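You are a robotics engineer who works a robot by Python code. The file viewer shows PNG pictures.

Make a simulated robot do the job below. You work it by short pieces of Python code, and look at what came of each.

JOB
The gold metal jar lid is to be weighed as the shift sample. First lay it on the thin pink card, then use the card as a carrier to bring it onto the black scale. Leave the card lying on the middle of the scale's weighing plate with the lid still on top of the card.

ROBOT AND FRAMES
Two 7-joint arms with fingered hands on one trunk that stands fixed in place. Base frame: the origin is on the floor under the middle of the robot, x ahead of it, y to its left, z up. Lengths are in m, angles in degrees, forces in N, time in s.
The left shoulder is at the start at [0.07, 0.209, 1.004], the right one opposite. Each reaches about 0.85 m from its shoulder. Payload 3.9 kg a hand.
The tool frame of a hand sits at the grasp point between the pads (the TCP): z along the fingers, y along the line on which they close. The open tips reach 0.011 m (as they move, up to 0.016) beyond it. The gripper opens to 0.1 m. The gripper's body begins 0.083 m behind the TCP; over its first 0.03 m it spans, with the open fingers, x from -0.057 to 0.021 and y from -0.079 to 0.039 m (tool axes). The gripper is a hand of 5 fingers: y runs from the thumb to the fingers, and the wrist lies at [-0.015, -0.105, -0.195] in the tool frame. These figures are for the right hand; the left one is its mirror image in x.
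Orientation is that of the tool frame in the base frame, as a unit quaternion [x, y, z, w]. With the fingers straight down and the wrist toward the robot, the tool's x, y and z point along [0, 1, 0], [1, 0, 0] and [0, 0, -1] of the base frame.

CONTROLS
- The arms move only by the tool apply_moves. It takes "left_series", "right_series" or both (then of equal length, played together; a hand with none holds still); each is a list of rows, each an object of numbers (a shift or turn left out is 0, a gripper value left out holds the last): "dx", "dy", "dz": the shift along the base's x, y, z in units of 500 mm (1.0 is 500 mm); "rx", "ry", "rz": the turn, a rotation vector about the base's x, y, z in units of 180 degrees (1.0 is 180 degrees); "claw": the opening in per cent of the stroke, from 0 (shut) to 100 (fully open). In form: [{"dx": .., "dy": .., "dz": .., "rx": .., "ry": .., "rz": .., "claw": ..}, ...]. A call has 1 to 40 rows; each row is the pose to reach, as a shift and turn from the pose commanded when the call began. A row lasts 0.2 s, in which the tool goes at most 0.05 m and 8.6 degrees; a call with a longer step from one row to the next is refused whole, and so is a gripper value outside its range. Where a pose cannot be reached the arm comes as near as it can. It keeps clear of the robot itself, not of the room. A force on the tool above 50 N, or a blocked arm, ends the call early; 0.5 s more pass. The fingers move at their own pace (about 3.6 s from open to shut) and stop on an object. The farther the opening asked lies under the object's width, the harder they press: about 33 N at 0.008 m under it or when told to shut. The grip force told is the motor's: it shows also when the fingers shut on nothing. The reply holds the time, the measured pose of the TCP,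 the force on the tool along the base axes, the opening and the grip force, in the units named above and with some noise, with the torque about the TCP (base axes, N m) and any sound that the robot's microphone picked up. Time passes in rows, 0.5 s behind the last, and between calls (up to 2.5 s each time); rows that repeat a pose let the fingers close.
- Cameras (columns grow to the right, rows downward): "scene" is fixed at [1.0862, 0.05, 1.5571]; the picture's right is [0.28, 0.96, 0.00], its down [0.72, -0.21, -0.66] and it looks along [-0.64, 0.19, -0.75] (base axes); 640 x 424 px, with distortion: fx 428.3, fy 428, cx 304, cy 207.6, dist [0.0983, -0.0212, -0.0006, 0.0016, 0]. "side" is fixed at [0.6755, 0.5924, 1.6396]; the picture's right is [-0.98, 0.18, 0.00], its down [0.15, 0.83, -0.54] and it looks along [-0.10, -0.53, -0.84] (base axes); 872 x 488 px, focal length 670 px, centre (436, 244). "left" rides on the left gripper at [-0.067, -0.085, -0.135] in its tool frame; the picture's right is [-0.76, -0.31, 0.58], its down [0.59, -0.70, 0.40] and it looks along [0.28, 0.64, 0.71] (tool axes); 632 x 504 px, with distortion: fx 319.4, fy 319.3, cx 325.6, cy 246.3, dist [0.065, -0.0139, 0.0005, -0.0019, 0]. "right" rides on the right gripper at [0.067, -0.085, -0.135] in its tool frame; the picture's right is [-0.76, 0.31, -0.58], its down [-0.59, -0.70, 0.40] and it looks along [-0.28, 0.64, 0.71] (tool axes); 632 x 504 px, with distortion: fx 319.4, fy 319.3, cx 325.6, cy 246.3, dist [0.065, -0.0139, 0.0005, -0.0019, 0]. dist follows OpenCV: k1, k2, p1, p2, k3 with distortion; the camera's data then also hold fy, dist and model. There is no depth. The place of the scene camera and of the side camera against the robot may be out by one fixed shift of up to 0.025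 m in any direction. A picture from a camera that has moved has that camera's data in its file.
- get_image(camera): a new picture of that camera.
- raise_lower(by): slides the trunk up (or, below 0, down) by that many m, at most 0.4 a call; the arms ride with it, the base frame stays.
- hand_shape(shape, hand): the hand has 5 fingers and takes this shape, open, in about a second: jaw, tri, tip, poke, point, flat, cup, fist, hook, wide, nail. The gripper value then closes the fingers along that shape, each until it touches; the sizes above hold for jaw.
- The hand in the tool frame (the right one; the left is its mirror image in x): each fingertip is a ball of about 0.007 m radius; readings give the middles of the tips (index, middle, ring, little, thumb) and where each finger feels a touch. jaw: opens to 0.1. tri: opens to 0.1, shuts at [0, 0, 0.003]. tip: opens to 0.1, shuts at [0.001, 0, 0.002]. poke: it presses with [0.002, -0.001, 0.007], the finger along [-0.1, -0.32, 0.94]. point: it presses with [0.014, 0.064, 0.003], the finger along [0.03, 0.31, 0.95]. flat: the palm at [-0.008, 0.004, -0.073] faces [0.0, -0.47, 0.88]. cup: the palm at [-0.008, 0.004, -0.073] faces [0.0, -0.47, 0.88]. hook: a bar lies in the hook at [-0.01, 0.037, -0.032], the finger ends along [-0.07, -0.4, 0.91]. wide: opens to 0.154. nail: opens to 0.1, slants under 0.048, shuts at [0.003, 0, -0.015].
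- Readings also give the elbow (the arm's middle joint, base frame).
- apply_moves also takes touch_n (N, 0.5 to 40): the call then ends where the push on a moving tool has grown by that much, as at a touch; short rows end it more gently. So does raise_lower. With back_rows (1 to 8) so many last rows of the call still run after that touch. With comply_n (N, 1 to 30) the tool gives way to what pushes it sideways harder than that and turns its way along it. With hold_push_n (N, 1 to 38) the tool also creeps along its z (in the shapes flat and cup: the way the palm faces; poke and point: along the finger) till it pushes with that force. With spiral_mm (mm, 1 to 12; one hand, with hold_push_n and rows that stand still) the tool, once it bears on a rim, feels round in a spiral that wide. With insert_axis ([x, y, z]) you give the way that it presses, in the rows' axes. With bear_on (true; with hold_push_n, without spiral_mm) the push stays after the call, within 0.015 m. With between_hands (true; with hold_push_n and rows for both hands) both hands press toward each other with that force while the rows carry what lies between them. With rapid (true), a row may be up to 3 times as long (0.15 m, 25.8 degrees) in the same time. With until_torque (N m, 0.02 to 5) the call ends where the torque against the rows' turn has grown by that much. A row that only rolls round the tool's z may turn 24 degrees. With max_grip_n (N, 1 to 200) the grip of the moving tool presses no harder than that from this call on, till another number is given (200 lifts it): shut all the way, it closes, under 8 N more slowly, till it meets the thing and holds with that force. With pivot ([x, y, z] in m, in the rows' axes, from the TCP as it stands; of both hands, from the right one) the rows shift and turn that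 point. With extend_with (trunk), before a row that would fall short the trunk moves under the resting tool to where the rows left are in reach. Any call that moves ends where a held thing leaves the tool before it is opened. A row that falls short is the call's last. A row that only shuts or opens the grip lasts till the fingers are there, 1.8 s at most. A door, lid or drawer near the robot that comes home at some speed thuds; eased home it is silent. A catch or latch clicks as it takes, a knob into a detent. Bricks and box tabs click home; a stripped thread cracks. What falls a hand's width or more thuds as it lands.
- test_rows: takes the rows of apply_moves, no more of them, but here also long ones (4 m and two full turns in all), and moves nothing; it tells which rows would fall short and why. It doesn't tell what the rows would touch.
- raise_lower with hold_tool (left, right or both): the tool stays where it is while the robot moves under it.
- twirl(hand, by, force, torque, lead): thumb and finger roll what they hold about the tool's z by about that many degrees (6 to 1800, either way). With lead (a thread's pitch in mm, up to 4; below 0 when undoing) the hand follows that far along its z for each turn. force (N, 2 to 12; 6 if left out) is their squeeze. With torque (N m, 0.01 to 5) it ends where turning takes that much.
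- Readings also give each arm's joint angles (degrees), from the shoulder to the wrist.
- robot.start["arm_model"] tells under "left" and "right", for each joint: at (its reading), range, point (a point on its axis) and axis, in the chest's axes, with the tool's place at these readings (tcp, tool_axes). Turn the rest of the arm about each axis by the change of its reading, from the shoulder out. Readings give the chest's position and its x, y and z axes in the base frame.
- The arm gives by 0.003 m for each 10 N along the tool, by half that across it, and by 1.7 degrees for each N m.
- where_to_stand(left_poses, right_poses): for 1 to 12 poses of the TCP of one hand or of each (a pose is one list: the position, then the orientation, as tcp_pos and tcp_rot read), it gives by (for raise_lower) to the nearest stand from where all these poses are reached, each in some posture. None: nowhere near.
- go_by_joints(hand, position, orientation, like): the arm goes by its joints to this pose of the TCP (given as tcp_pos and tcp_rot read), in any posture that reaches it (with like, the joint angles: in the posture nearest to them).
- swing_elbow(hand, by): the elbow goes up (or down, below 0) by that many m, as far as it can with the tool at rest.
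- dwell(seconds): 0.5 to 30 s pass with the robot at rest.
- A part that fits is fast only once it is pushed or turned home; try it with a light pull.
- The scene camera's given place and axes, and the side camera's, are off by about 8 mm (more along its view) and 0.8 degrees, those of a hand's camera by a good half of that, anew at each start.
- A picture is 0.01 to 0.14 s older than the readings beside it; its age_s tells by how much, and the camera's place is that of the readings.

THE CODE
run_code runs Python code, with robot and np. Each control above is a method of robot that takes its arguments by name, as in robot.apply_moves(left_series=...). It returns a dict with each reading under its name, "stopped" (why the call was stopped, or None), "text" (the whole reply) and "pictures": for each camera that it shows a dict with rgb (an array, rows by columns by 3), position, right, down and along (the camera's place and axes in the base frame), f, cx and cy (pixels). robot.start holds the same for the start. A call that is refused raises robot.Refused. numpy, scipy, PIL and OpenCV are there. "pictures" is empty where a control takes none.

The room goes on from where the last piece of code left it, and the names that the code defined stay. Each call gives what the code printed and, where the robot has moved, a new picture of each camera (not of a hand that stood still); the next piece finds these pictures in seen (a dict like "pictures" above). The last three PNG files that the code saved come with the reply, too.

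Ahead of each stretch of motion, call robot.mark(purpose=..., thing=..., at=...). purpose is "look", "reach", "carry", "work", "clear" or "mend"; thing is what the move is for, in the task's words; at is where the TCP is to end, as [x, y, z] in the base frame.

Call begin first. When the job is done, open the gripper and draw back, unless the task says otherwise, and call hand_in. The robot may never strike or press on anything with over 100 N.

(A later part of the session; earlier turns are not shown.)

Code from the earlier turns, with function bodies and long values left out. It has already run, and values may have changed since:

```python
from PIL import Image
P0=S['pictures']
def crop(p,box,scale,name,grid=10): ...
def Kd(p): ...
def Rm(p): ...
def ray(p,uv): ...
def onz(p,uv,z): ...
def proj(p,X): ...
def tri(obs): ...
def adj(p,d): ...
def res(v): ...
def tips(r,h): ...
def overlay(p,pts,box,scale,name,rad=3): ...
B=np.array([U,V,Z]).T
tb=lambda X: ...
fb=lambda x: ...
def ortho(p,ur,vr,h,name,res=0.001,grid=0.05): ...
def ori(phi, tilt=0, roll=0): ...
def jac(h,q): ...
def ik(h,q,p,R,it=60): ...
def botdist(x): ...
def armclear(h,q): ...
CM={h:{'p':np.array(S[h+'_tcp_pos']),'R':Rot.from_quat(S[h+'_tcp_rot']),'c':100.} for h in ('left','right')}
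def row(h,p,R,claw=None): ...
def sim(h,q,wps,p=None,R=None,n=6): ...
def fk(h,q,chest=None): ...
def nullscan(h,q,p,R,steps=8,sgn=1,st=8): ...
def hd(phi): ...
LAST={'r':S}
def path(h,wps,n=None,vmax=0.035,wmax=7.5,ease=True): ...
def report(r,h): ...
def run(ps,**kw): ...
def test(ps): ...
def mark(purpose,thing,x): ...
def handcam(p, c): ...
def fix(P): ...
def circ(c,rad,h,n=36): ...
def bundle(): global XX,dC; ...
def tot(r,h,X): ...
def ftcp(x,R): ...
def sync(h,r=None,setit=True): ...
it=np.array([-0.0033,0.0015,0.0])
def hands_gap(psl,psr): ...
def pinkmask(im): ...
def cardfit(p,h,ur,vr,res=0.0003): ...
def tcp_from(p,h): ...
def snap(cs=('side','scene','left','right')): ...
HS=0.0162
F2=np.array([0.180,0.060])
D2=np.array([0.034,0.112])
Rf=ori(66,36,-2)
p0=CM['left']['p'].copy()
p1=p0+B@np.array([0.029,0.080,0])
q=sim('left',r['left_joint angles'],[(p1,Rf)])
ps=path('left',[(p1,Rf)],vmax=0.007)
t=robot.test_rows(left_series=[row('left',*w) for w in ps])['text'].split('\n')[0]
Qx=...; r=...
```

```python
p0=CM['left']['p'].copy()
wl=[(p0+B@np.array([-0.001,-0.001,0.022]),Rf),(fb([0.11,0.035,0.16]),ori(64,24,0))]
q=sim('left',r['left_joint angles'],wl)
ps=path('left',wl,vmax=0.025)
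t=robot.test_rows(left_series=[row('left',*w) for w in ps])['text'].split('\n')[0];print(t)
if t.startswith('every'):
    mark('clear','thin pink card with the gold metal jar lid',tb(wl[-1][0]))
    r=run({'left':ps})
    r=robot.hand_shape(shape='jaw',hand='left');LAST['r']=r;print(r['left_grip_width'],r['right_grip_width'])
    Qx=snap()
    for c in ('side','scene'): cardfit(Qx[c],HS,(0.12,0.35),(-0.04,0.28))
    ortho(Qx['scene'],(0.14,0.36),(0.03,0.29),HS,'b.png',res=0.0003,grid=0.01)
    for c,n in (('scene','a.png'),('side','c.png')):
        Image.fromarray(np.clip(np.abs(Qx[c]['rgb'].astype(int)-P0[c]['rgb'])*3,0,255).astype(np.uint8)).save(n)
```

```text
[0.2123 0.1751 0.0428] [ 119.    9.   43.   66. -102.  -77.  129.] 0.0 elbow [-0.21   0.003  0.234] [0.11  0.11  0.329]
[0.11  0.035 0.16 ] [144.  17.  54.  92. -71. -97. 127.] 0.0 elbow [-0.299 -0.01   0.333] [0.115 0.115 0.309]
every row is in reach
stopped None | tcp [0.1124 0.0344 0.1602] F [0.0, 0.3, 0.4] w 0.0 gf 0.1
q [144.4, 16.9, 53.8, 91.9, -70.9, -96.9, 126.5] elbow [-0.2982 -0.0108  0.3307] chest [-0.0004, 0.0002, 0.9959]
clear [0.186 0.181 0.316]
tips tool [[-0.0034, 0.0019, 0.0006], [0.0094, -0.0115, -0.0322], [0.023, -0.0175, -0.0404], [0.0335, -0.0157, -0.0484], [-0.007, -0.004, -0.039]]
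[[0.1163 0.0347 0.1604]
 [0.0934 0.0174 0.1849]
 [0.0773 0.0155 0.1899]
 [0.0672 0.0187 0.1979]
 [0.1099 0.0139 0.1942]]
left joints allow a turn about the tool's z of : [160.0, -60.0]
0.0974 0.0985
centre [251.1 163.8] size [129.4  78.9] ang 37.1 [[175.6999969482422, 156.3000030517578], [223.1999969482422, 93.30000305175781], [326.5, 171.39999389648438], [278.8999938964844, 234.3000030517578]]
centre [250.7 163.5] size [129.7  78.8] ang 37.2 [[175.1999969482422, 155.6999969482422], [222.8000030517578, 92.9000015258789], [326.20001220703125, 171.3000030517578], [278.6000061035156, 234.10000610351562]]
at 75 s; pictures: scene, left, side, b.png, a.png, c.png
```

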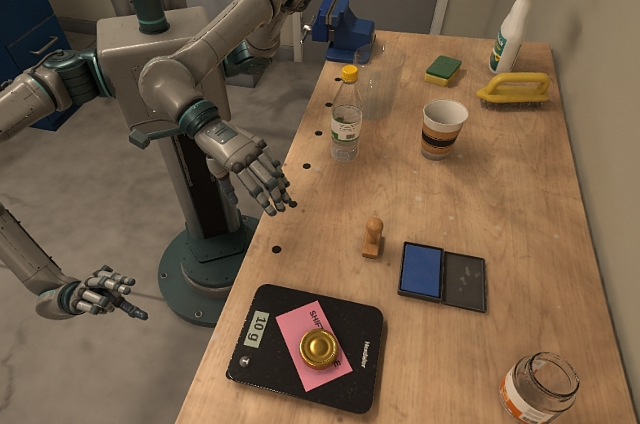

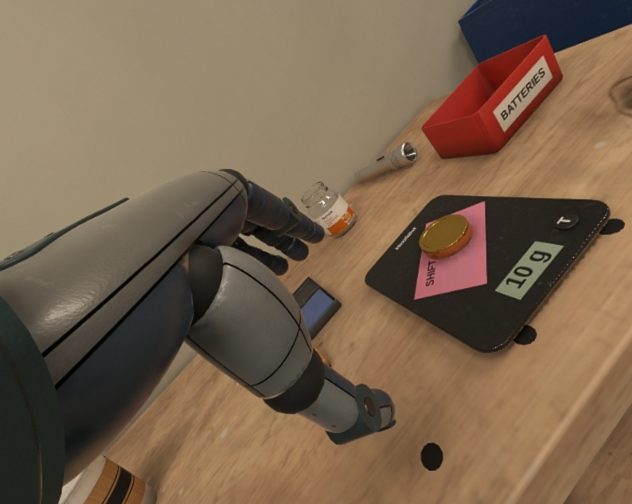

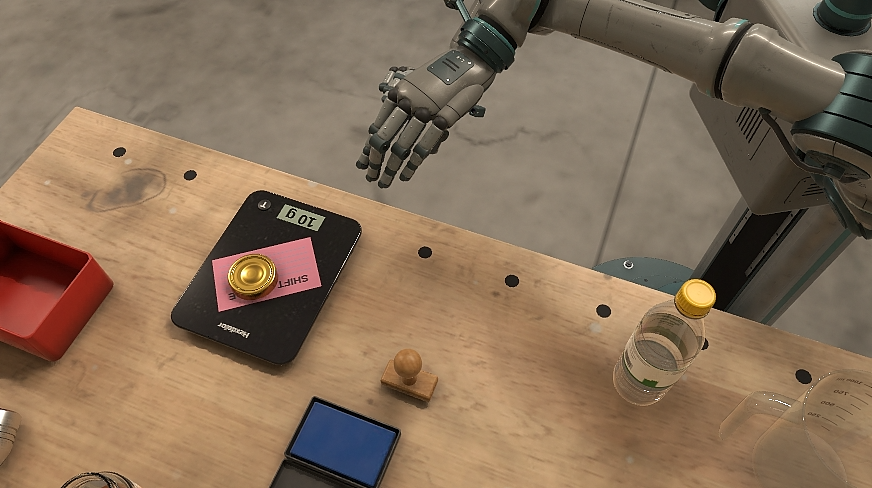

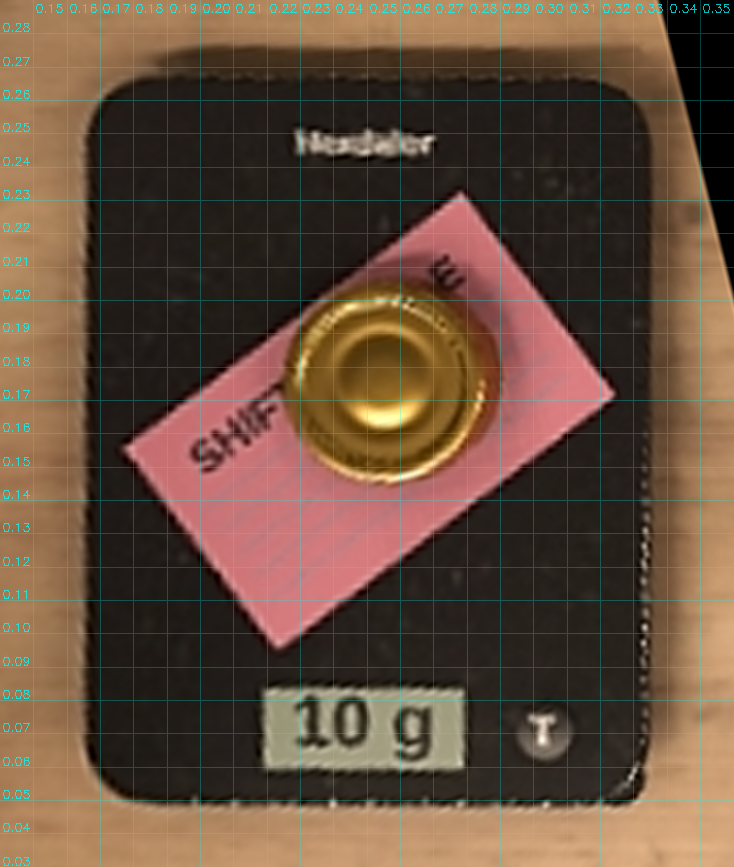

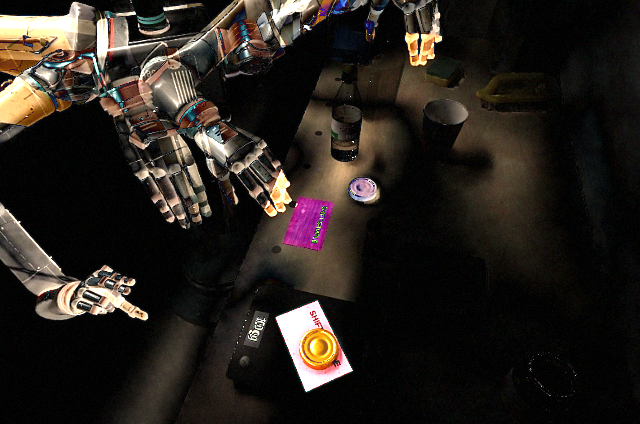

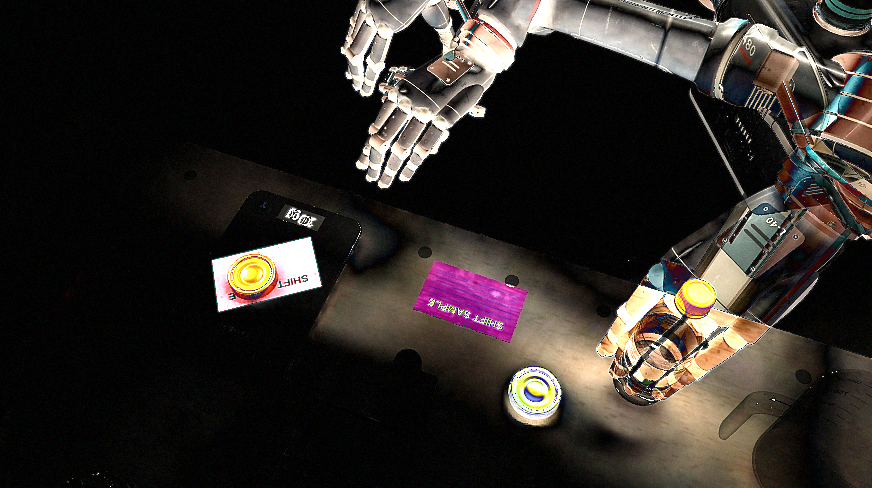

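Request:
hand_in()

```text
Handed in.
```

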